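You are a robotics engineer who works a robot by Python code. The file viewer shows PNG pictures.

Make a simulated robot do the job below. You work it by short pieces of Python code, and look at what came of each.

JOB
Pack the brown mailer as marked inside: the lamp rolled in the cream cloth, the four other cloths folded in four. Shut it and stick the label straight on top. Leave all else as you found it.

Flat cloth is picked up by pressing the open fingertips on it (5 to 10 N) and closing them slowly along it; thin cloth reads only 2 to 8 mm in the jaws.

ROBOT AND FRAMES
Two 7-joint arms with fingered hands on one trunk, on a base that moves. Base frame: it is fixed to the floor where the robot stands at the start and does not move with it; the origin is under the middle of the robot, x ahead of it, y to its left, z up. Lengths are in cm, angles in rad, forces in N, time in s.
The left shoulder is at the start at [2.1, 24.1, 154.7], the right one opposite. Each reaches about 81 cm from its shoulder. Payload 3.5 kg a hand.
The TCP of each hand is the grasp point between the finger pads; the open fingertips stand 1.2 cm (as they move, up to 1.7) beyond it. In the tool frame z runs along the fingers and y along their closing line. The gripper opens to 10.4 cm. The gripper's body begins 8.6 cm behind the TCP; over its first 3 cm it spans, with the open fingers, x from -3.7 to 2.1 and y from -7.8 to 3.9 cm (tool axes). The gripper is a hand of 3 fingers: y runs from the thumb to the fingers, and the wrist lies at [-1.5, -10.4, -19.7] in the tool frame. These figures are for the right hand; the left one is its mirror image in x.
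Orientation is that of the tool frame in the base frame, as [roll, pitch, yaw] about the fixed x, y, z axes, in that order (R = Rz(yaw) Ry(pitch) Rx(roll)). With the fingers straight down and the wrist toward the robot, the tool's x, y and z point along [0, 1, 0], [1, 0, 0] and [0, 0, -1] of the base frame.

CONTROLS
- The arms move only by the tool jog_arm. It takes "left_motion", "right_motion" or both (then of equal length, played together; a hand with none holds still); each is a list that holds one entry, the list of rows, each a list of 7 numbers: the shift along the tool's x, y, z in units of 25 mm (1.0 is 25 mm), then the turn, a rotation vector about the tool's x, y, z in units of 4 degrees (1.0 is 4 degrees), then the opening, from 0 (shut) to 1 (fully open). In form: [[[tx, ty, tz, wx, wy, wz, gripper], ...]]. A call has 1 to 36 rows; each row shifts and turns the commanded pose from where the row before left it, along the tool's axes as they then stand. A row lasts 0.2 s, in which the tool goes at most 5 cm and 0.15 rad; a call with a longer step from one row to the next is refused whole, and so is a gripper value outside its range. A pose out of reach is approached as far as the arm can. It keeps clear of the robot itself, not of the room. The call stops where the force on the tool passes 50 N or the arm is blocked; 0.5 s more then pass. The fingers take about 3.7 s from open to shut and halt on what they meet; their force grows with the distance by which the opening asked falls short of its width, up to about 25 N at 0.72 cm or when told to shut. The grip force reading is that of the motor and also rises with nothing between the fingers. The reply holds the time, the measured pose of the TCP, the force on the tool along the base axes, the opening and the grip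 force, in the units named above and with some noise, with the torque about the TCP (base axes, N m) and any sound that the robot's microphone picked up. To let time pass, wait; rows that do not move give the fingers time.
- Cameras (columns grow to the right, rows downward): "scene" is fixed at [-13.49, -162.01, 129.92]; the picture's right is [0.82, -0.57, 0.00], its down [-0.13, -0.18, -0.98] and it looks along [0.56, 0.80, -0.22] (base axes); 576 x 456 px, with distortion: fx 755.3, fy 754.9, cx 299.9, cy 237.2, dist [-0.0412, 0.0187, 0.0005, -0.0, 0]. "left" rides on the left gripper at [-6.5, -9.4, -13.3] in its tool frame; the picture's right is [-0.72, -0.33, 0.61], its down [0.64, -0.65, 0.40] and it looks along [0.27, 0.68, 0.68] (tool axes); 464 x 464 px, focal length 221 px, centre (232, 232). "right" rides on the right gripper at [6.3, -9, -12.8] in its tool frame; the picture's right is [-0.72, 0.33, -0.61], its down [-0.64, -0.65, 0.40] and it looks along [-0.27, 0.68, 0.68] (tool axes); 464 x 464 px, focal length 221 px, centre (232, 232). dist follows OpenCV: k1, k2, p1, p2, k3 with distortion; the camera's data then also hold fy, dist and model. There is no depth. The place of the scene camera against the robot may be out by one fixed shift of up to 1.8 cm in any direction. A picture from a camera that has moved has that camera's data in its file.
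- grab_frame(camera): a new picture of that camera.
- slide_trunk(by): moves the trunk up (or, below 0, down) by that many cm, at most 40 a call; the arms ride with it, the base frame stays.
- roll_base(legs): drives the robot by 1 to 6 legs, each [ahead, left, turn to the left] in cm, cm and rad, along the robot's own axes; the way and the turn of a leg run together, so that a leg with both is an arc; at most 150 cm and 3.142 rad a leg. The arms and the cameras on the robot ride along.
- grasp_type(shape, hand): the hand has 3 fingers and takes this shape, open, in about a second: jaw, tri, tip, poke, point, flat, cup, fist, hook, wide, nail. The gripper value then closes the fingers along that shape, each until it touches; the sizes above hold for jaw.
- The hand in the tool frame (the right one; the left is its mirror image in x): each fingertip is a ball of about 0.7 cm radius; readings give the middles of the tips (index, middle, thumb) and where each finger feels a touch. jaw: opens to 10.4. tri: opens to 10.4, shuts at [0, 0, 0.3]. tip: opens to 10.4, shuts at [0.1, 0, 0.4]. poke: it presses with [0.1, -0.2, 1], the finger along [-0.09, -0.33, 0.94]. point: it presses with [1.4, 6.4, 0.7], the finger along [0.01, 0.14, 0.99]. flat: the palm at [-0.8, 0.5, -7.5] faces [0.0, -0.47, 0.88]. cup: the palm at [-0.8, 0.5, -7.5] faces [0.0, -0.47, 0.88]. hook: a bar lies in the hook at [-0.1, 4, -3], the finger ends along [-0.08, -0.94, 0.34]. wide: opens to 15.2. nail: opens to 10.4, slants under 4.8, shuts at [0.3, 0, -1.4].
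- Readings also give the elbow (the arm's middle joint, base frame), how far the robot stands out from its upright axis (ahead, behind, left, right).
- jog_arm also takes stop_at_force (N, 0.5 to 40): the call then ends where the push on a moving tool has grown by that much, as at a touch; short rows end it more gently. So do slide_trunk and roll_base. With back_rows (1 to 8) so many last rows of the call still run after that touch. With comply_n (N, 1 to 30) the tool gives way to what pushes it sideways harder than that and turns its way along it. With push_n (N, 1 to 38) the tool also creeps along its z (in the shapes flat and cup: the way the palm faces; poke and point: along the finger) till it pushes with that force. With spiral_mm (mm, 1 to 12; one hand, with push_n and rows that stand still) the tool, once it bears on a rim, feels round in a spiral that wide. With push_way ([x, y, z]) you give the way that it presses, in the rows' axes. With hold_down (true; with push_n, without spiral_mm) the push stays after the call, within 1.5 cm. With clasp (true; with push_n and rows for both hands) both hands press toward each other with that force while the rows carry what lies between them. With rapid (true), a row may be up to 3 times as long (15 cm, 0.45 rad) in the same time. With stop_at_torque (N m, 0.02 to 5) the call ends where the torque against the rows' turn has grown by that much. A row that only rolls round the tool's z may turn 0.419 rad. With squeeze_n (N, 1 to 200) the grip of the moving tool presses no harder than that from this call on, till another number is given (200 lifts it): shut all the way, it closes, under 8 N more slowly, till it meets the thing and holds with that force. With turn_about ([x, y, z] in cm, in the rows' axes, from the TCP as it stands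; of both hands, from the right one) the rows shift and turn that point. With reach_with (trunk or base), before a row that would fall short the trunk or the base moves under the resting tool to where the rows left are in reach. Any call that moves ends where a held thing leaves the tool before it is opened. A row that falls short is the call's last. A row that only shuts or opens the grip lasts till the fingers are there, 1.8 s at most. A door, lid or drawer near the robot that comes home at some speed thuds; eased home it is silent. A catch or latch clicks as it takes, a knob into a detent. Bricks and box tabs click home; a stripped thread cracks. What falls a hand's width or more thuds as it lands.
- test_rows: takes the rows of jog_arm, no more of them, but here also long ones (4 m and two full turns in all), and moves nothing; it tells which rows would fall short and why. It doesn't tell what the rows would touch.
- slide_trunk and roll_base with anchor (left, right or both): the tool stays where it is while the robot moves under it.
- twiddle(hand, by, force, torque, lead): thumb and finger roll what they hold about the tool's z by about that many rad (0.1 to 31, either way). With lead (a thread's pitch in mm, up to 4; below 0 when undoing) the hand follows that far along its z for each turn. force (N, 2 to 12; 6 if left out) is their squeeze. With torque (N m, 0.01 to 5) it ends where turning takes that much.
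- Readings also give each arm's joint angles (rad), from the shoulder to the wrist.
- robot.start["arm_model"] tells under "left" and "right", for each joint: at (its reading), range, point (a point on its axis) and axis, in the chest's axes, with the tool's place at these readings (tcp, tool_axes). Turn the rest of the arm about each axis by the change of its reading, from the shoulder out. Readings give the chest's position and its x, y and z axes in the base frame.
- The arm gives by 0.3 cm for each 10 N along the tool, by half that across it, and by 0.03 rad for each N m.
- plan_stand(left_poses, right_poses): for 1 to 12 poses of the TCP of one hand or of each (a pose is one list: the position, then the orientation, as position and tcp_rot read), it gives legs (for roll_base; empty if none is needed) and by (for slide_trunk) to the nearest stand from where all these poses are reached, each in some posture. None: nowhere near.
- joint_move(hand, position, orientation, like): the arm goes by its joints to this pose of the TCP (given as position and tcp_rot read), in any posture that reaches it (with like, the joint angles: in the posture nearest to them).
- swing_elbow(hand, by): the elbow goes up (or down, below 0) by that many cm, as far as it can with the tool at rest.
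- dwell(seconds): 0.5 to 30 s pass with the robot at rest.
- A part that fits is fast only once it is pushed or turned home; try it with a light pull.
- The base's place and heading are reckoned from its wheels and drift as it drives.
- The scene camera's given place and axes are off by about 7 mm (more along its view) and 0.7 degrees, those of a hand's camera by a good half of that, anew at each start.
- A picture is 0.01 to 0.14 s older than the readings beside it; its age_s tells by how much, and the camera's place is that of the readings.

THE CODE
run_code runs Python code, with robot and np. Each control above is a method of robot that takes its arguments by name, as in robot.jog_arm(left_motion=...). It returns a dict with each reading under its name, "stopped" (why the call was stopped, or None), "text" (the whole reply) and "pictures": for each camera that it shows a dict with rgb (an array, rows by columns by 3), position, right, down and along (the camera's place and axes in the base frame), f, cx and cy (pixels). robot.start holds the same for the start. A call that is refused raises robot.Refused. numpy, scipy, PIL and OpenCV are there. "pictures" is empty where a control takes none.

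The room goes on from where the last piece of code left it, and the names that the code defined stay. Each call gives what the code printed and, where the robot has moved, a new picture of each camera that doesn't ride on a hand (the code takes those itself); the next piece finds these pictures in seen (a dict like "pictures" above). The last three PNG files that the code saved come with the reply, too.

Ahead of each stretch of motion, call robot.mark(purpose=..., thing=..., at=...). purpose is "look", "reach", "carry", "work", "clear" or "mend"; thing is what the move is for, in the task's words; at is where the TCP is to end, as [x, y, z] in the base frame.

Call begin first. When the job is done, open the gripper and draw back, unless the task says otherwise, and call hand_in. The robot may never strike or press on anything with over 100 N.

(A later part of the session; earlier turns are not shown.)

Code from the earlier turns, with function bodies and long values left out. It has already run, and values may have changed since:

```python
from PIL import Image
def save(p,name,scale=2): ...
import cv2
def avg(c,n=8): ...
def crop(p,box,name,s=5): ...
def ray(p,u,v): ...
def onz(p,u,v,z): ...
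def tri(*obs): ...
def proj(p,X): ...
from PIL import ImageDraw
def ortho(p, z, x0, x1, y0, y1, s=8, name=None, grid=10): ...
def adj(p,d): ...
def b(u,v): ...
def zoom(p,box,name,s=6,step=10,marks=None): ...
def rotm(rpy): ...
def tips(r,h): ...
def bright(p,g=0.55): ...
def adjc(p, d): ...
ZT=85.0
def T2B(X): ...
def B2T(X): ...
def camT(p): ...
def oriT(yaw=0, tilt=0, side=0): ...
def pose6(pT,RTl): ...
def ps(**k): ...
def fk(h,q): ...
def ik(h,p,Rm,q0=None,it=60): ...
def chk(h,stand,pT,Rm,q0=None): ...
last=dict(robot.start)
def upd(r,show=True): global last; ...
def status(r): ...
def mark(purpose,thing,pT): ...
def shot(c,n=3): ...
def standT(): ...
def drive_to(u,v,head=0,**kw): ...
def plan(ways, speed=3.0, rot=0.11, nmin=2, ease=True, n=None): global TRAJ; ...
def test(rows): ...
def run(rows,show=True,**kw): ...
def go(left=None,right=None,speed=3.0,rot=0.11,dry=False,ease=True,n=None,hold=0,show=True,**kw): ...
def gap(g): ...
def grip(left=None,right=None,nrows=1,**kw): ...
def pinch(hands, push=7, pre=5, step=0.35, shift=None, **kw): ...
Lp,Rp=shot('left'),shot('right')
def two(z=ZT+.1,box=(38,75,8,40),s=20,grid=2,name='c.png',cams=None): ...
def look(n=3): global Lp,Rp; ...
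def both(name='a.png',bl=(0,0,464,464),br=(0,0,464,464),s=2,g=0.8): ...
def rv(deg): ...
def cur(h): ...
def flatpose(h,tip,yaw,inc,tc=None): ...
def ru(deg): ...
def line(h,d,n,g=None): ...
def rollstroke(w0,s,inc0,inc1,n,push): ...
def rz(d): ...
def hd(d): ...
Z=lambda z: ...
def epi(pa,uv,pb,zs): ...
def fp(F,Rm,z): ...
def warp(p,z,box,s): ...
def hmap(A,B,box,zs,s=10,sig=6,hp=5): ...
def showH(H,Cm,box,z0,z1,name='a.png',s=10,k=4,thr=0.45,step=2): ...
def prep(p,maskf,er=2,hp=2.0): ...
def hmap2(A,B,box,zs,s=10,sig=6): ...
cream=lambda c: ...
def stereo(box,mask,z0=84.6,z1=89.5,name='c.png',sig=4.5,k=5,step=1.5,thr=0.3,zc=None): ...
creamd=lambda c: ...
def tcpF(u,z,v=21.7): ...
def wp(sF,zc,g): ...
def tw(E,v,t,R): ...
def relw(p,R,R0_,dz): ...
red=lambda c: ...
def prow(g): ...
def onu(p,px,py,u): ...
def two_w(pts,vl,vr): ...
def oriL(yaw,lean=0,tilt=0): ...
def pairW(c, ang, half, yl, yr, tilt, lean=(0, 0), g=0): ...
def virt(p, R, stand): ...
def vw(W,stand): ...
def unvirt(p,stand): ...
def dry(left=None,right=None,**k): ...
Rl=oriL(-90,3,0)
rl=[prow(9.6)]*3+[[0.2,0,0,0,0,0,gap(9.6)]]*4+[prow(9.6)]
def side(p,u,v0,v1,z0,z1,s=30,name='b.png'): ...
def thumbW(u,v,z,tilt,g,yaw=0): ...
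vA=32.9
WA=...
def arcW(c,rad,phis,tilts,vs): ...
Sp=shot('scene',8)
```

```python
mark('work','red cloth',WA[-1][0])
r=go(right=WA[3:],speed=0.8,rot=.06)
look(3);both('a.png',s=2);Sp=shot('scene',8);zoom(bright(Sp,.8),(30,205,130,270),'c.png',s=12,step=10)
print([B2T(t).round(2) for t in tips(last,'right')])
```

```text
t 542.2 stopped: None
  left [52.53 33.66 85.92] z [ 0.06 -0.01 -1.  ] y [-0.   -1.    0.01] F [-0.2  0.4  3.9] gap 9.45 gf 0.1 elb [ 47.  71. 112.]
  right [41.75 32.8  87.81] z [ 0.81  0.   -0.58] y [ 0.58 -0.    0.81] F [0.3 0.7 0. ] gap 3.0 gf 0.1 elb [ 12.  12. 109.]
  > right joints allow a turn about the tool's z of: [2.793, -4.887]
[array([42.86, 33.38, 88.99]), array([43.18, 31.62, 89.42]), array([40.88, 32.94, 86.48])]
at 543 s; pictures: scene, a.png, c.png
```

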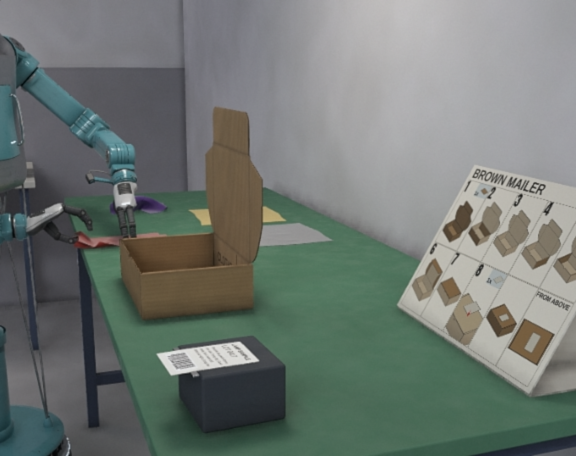

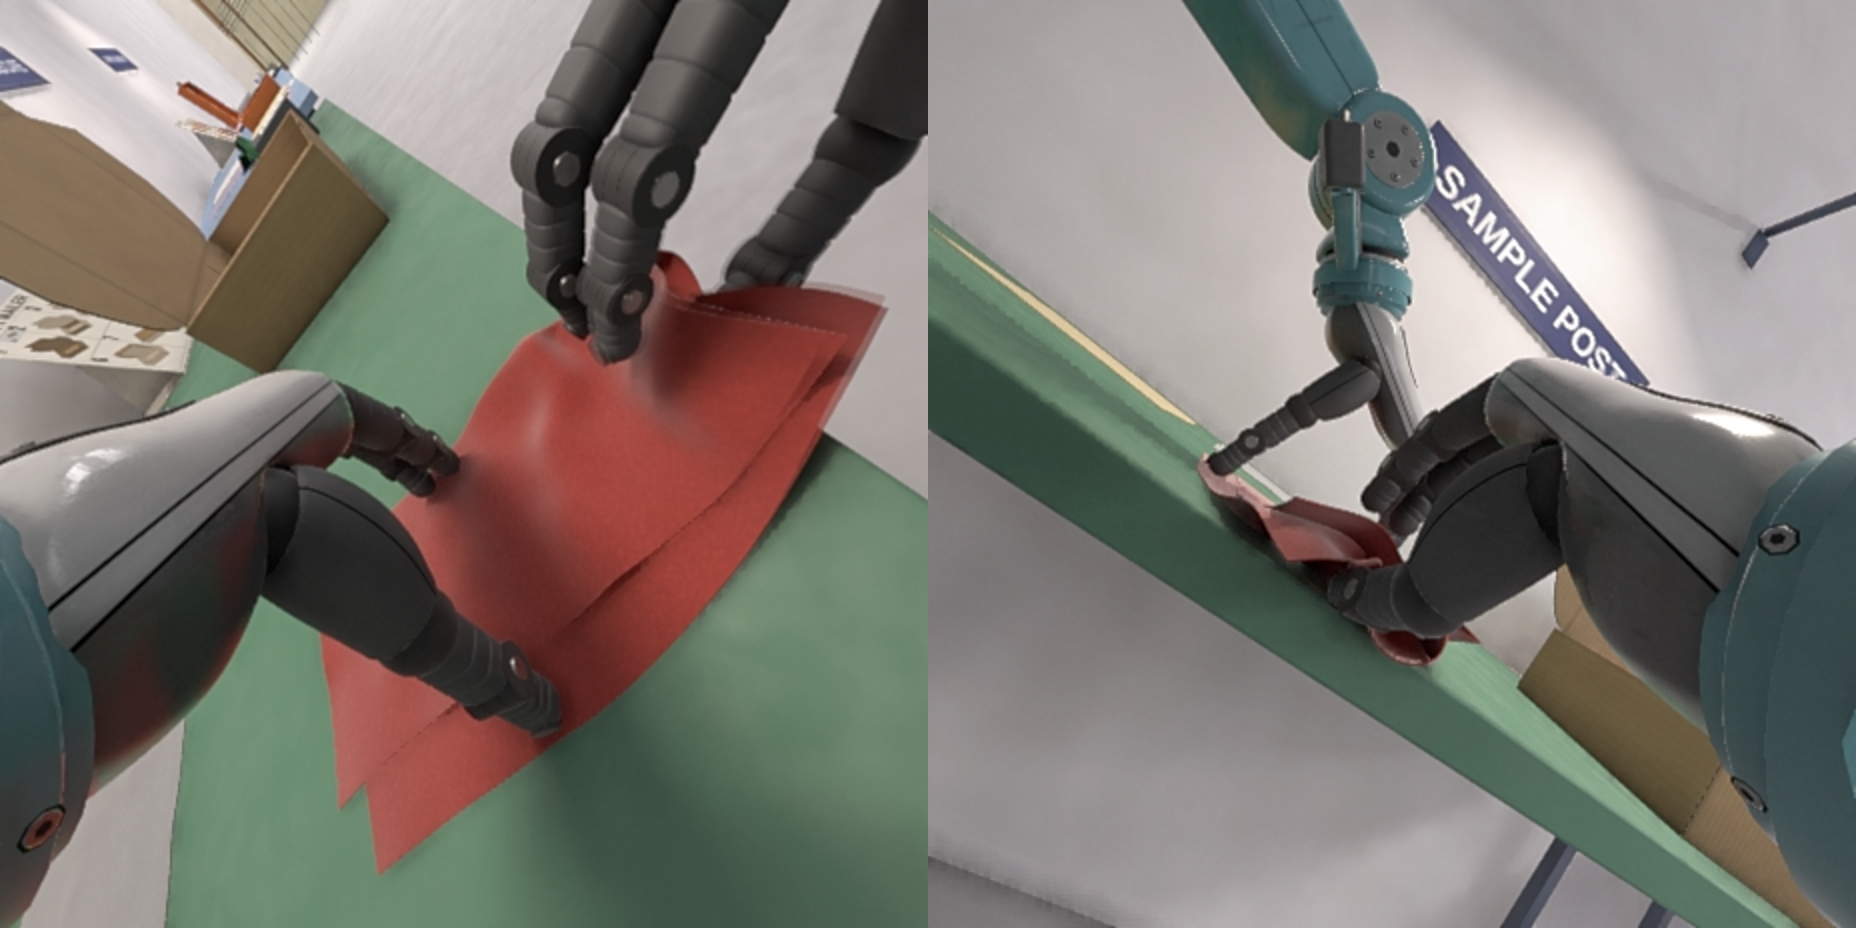

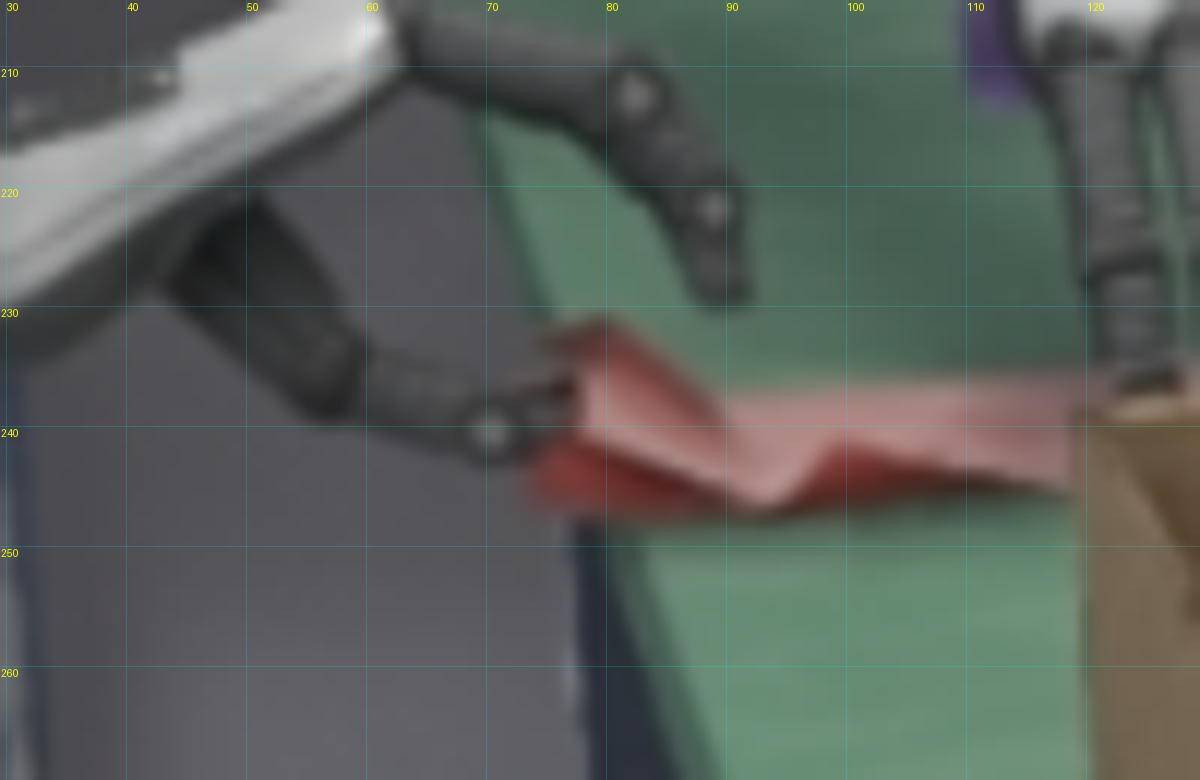

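```python
r=upd(robot.dwell(seconds=0.5),False)
look(4);both('a.png',(270,100,464,240),(130,210,290,350),s=5.5,g=0.6)
print([B2T(t).round(2) for t in tips(last,'right')])
print('top corner',tri((Lp,420,167),(Rp,183,248)))
for px in ((340,153),(360,157)):
    o,d=ray(Lp,*px);print([(o+d*(v-o[1])/d[1]).round(1) for v in (31.5,32.9,34)])
```

```text
[array([43.28, 33.39, 89.3 ]), array([43.24, 31.69, 89.37]), array([40.69, 32.87, 85.89])]
top corner (array([39.9 , 36.71, 87.42]), [0.04, 0.04])
[array([40.8, 31.5, 86.3]), array([41.3, 32.9, 87.9]), array([41.7, 34. , 89.1])]
[array([39.8, 31.5, 84.5]), array([40.4, 32.9, 86.3]), array([40.9, 34. , 87.7])]
at 543 s; pictures: scene, a.png
```

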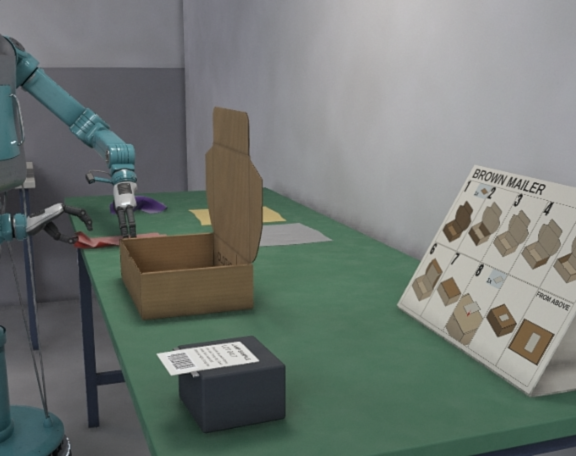

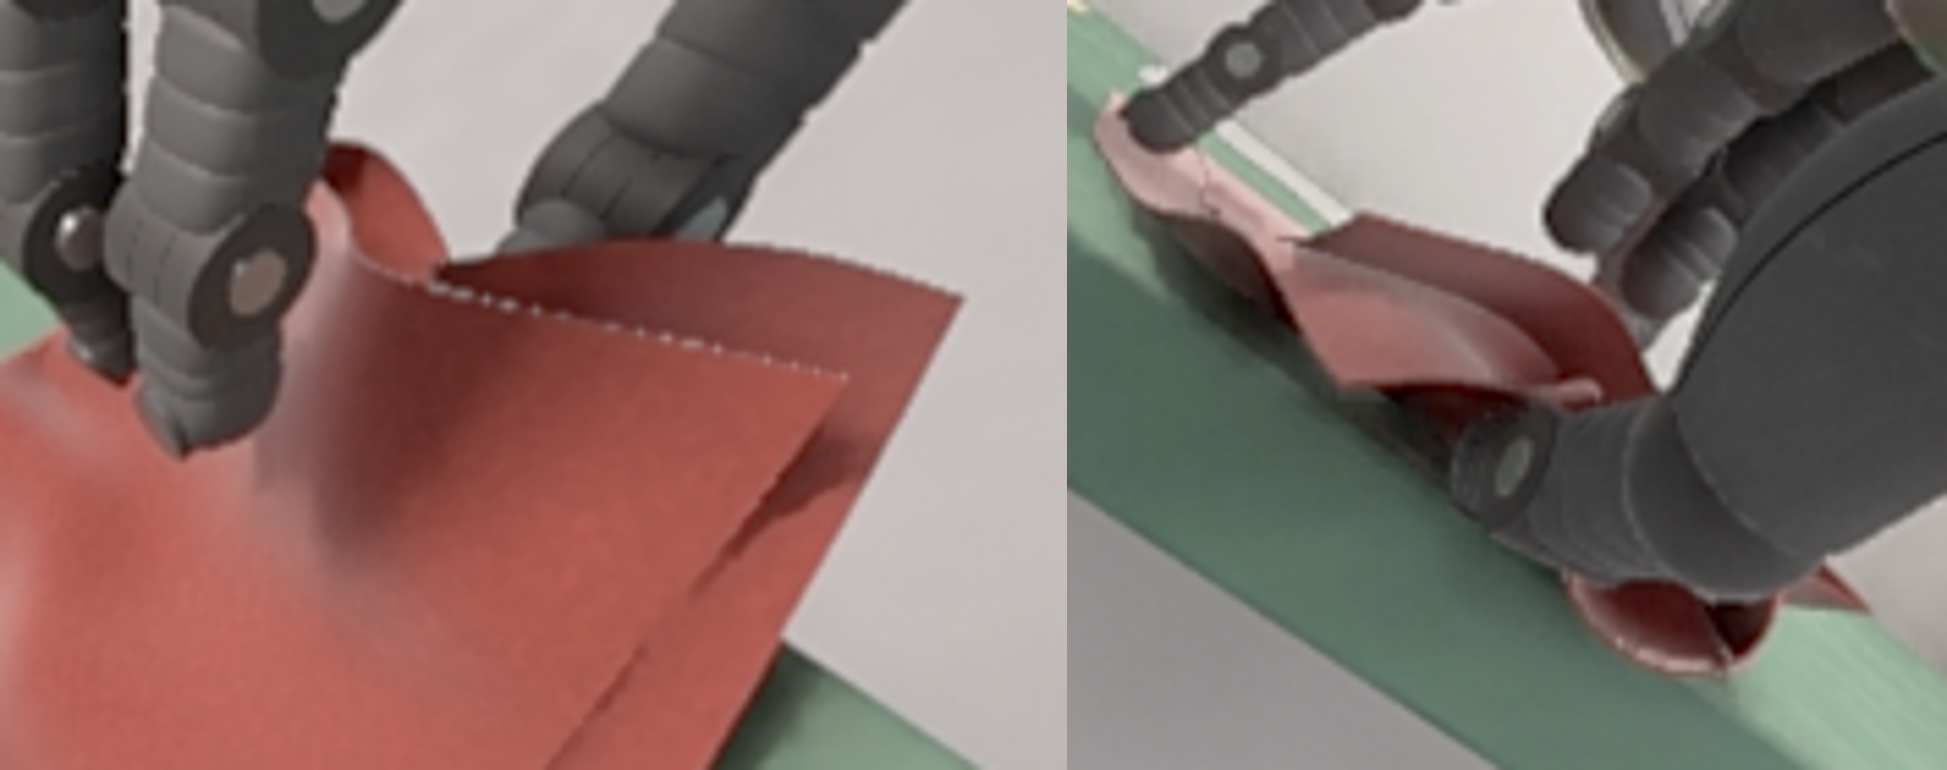

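```python
gs=[3.0,2.5,2.0,1.6,1.25]
rr=[prow(x) for x in gs[1:]]
for i in range(len(rr)): rr[i][1]=-(gs[i]-gs[i+1])/2/2.5
rr+=[[0,-0.55/2.5,0,0,0,0,gap(0.5)],prow(0),prow(0)]
r=run({'right':rr},squeeze_n=12)
look(4);both('a.png',(270,100,464,240),(130,210,290,350),s=5.5,g=0.6)
Sp=shot('scene',8);zoom(bright(Sp,.8),(30,205,130,270),'c.png',s=12,step=10)
print([B2T(t).round(2) for t in tips(last,'right')],last['right_fingertips'])
```

```text
t 545.6 stopped: None
  left [52.52 33.66 85.94] z [ 0.06 -0.01 -1.  ] y [-0.   -1.    0.01] F [0.6 0.1 3.6] gap 9.46 gf 0.0 elb [ 47.  71. 112.]
  right [40.92 32.87 86.66] z [ 0.81  0.   -0.58] y [ 0.58 -0.    0.81] F [ 0.3  0.8 -0.1] gap 0.55 gf 12.3 elb [ 12.  12. 109.]
  > left_mean force: [0.35, 0.35, 3.7]
  > right_mean force: [0.56, 0.42, -0.26]
  > right joints allow a turn about the tool's z of: [2.793, -4.887]
[array([41.59, 33.46, 87.08]), array([41.5 , 31.76, 87.1 ]), array([40.65, 32.91, 85.99])] [[0.6, 0.73, 0.31], [-1.1, 0.7, 0.22], [0.04, -0.7, 0.17]]
at 546 s; pictures: scene, a.png, c.png
```

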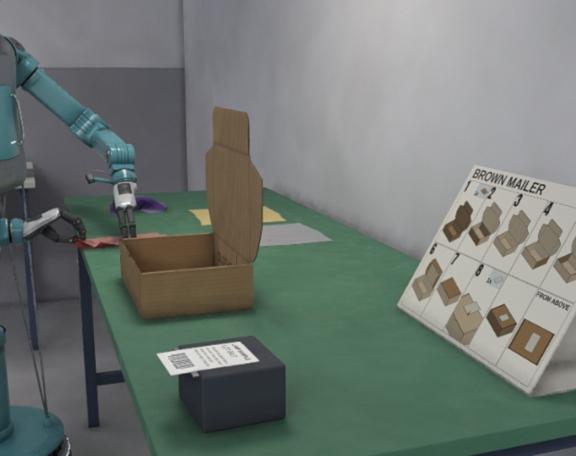

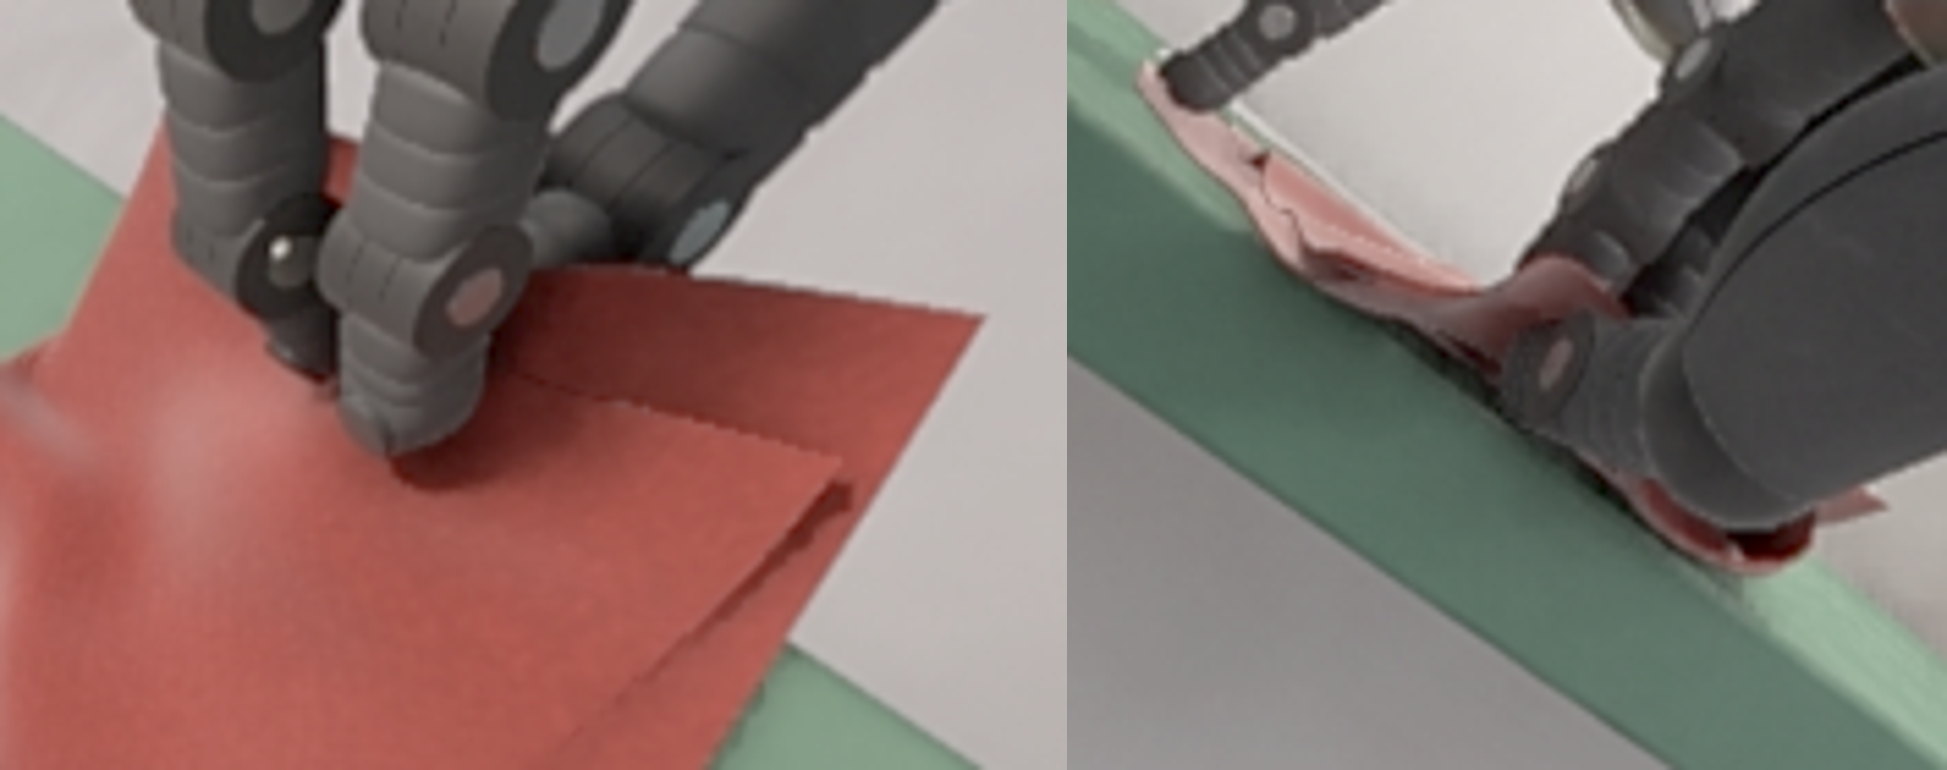

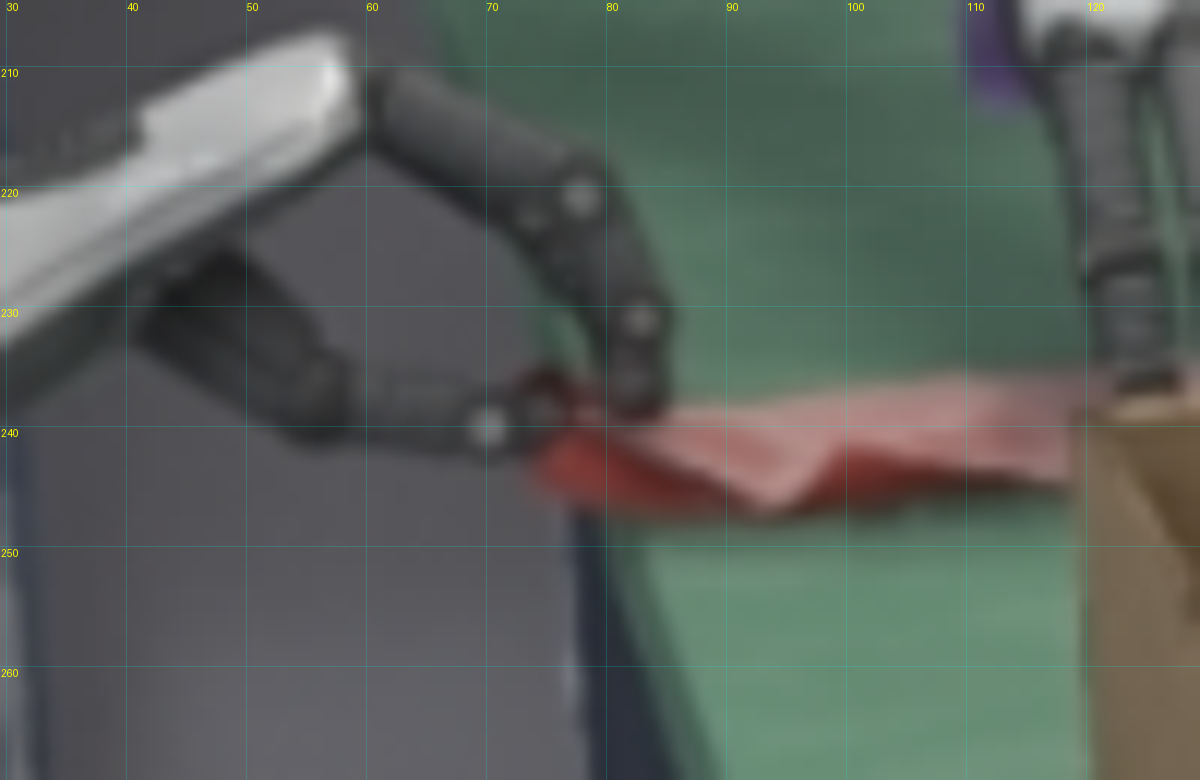

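```python
mark('work','red cloth',[60.2,34,87.6])
vA=32.9
F1=arcW((50.6,85.6),9.35,(25,48),(50,42),(vA,vA))
r=go(right=F1,speed=1.6,show=False)
Rl=oriL(-90,3,0)
WL=[([53.2,33.7,88.3],Rl,gap(9.6)),([56,38.5,91],Rl,gap(9)),([57,47,92],oriL(-85,5,3),gap(8)),([56.5,52,92],oriL(-80,5,5),gap(7))]
F2=arcW((50.6,85.6),9.2,(51,56,72,92),(41,38,25,8),(vA,vA,33.1,33.4))
d=dry(WL,F2);print(d)
if d=='OK' and not r['stopped']:
    r=go(left=WL,right=F2,speed=2.5)
    look(4);both('a.png',s=2);Sp=shot('scene',8);zoom(bright(Sp,.8),(60,175,190,260),'c.png',s=10,step=10)
    for te in (-22,-15):
        F3=arcW((50.6,85.6),9.1,(125,152),(-8,-15),(33.7,34))+[([60.2,34,87.6],oriT(0,te),0)];print(te,dry(right=F3))
```

```text
OK
t 550.9 stopped: None
  left [56.4  52.07 92.11] z [ 0.1  -0.08 -0.99] y [ 0.17 -0.98  0.1 ] F [ 0.3 -0.1 -0.3] gap 7.05 gf 0.1 elb [ 46.  90. 117.]
  right [50.96 33.35 94.76] z [ 0.13  0.   -0.99] y [0.99 0.   0.13] F [ 0.8  0.2 -0.1] gap 0.33 gf 12.0 elb [ 24.   9. 121.]
  > left joints allow a turn about the tool's z of: [3.491, -2.269]
  > right joints allow a turn about the tool's z of: [2.094, -1.047]
-22 OK
-15 OK
at 551 s; pictures: scene, a.png, c.png
```

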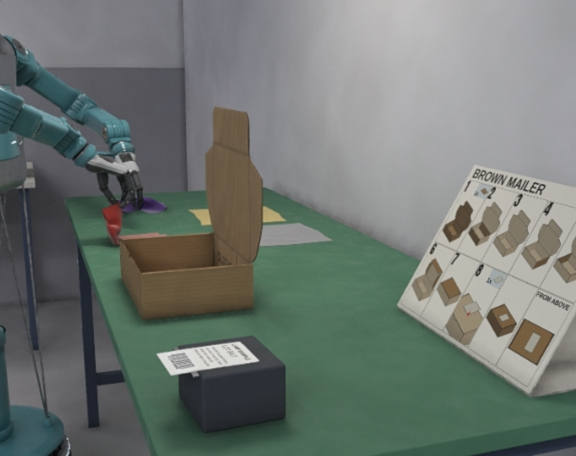

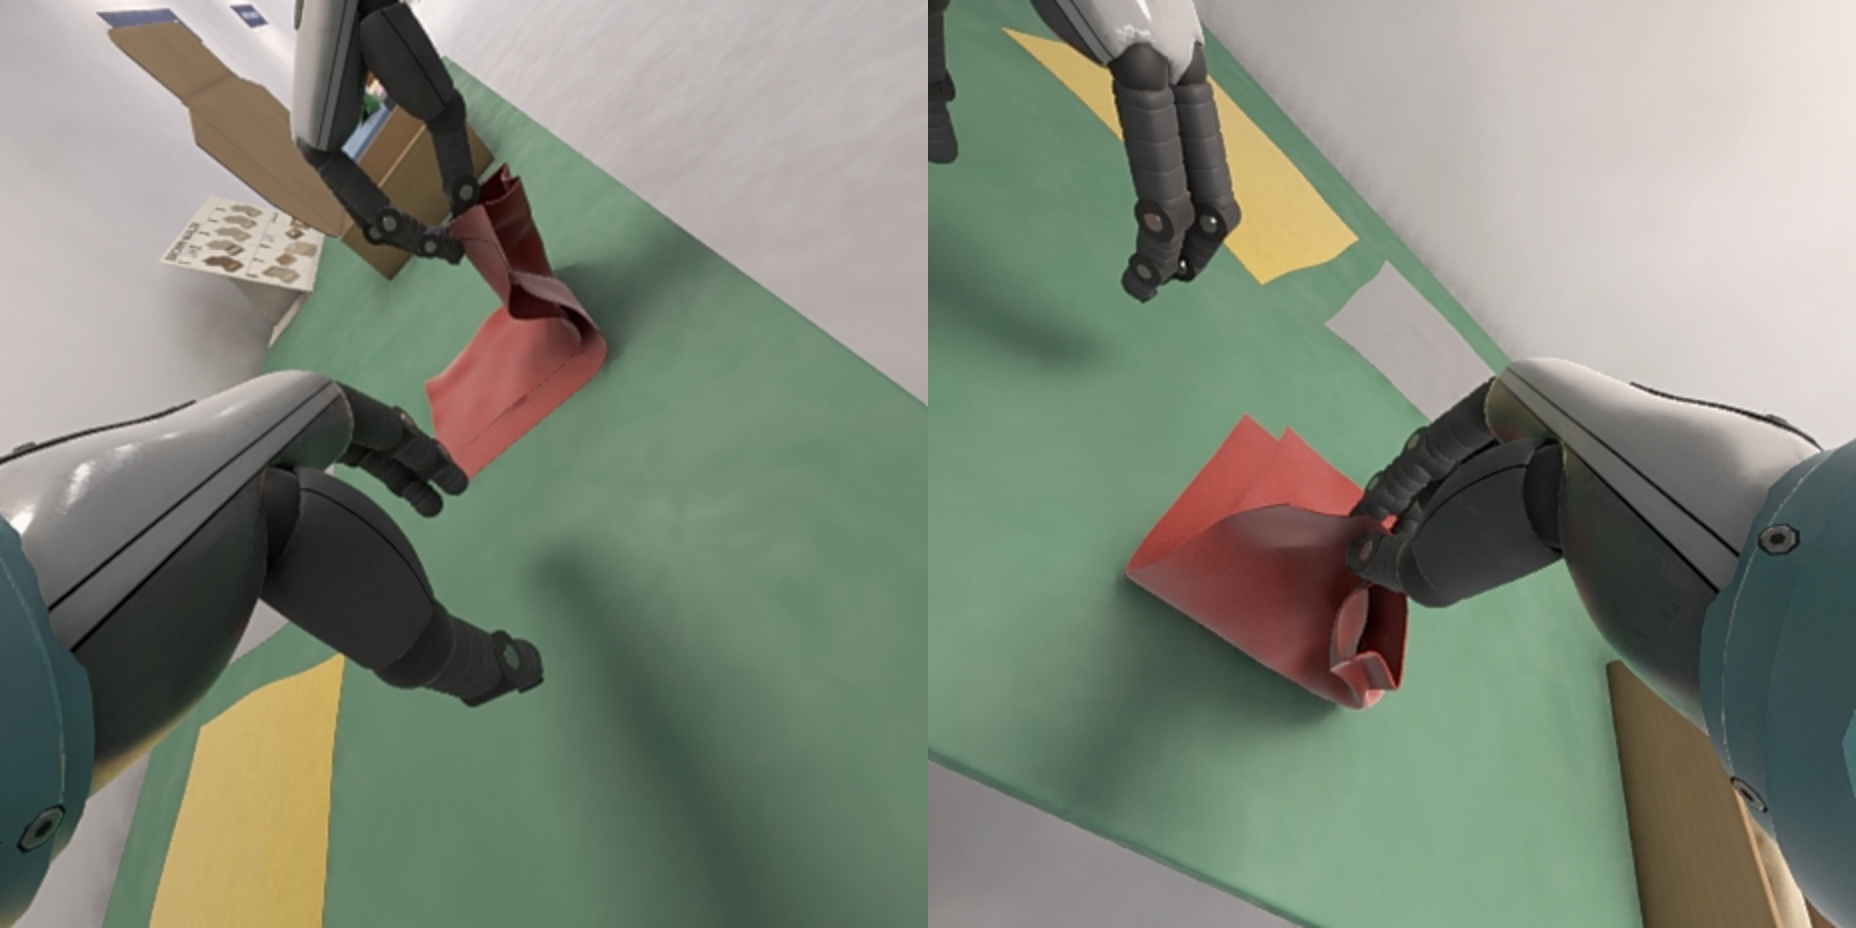

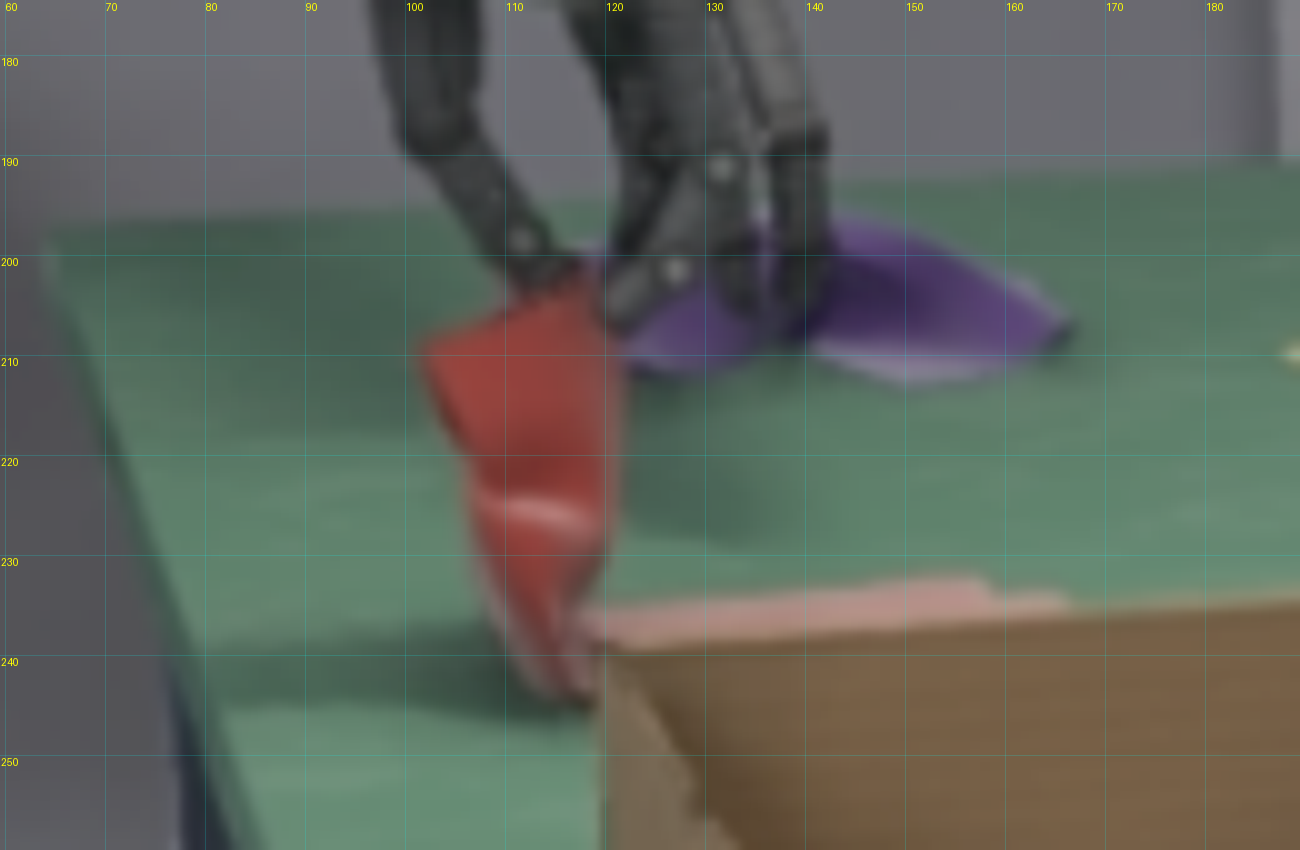

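```python
F3=arcW((50.6,85.6),9.4,(115,135,152),(-5,-14,-20),(33.6,33.9,34))
r=go(right=F3,speed=1.6,hold=1)
look(4);both('a.png',(150,60,400,310),(50,150,300,400),s=3.6);Sp=shot('scene',8);zoom(bright(Sp,.8),(80,185,190,260),'c.png',s=10,step=10)
```

```text
t 553.3 stopped: None
  left [56.41 52.05 92.13] z [ 0.1  -0.08 -0.99] y [ 0.17 -0.98  0.09] F [ 0.4 -0.4 -0.1] gap 7.12 gf 0.1 elb [ 46.  90. 117.]
  right [58.86 34.01 90.01] z [-0.34  0.   -0.94] y [ 0.94 -0.   -0.34] F [ 1.1 -0.6  0.6] gap 0.33 gf 12.7 elb [ 32.  21. 121.]
  > right joints allow a turn about the tool's z of: [0.873, -0.698]
at 553 s; pictures: scene, a.png, c.png
```

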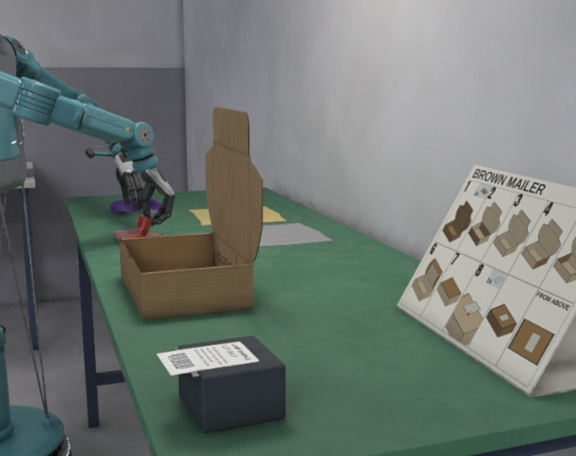

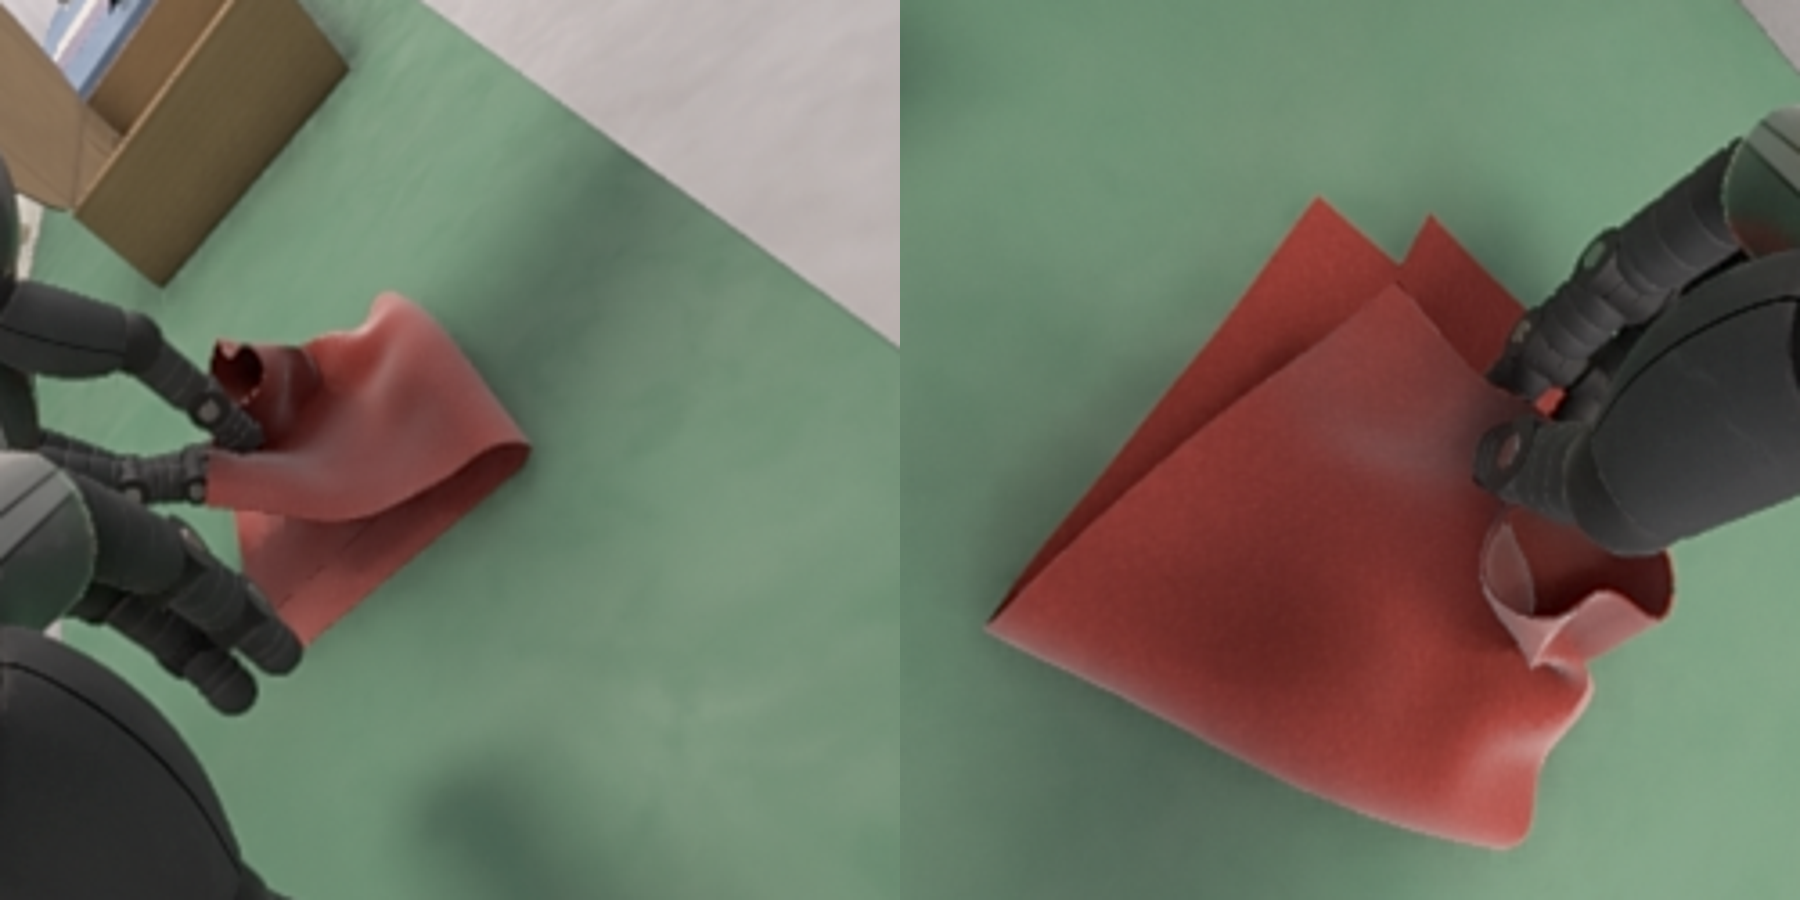

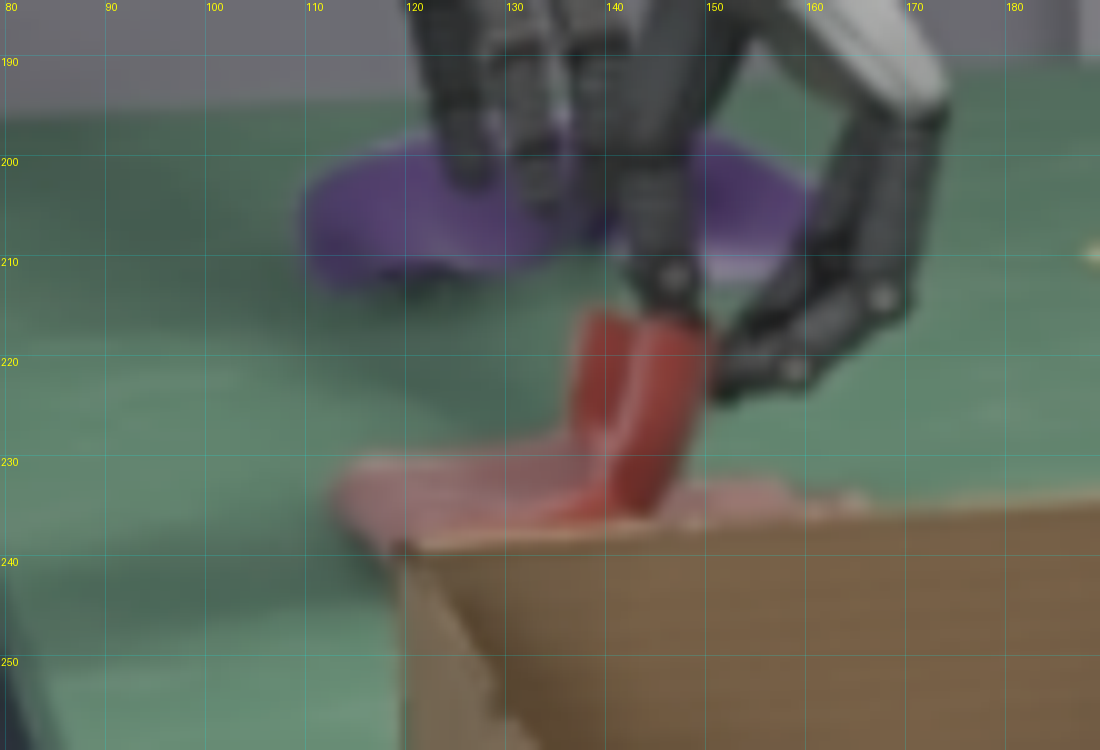

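```python
c=tri((Lp,207.5,200.3),(Rp,187.5,228.6));print(c,onz(Rp,166.3,204.8,85.1),onz(Rp,197.3,209.5,85.3),onz(Rp,74,324,86))
for te in (-36,-30,-25):
    F4=[([60.3,34.2,88.9],oriT(0,(te-20)/2),0),([61.0,34.3,87.6],oriT(0,te),0)];print(te,dry(right=F4))
```

```text
(array([59.31, 38.43, 91.11]), [0.07, 0.07]) [61.857 40.762 85.1  ] [63.533 38.209 85.3  ] [50.096 39.952 86.   ]
-36 right hand would fall short: row 3, 4, 5 (row 3: the arm is stretched; short by 0.8 cm and 0.07 rad; the last pose is in reach with the trunk moved by -10.0 cm; with reach_with the robot looks for a place from which the rows are in reach)
right 
-30 right hand would fall short: row 3, 4 (row 3: the arm is stretched; short by 0.9 cm and 0.052 rad; the last pose is in reach with the trunk moved by -15.0 cm; with reach_with the robot looks for a place from which the rows are in reach)
right 
-25 right hand would fall short: row 4 (row 4: the arm is stretched; short by 0.6 cm and 0.017 rad; the last pose is in reach with the trunk moved by -10.0 cm; with reach_with the robot looks for a place from which the rows are in reach)
right
at 553 s; pictures: scene
```

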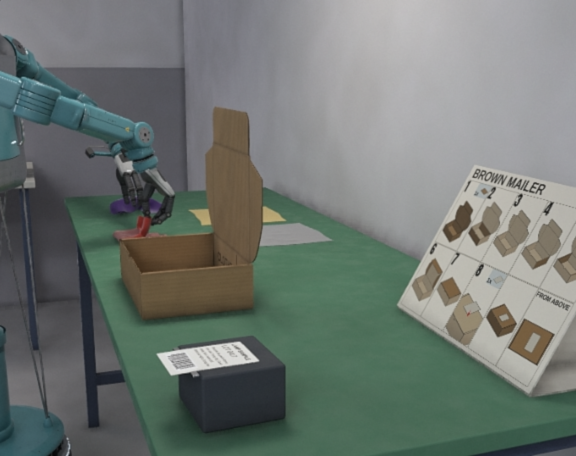

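```python
F4=[([60.0,34.2,88.9],oriT(0,-21),0),([60.5,34.3,87.5],oriT(0,-21),0)]
d=dry(right=F4);print(d)
if d=='OK':
    r=go(right=F4,speed=1.2,show=False)
    mark('clear','red cloth',[55,34,93])
    g=gap(2.4)
    r=go(right=[([60.7,34.3,88.0],oriT(0,-15),g)],n=6,ease=False,hold=1,show=False)
    r=go(right=[([60.5,34.3,92],oriT(0,-12),g),([53,33.8,94],oriT(0,0),gap(3.5))],speed=2.2)
    look(4);both('a.png',(150,60,400,310),(50,100,300,350),s=3.6);Sp=shot('scene',8);zoom(bright(Sp,.8),(80,185,190,260),'c.png',s=10,step=10)
    two(z=ZT+.6,box=(44,70,22,46),s=24,grid=2,name='b.png')
```

```text
OK
t 558.3 stopped: None
  left [56.42 52.06 92.14] z [ 0.1  -0.08 -0.99] y [ 0.17 -0.98  0.1 ] F [ 0.5 -0.1 -0.2] gap 7.12 gf 0.0 elb [ 46.  90. 117.]
  right [53.01 33.82 93.98] z [ 0.01  0.01 -1.  ] y [1.   0.   0.01] F [ 0.9 -0.2  0.1] gap 3.54 gf 0.0 elb [ 26.  11. 121.]
  > right joints allow a turn about the tool's z of: [2.269, -0.698]
at 558 s; pictures: scene, a.png, c.png, b.png
```

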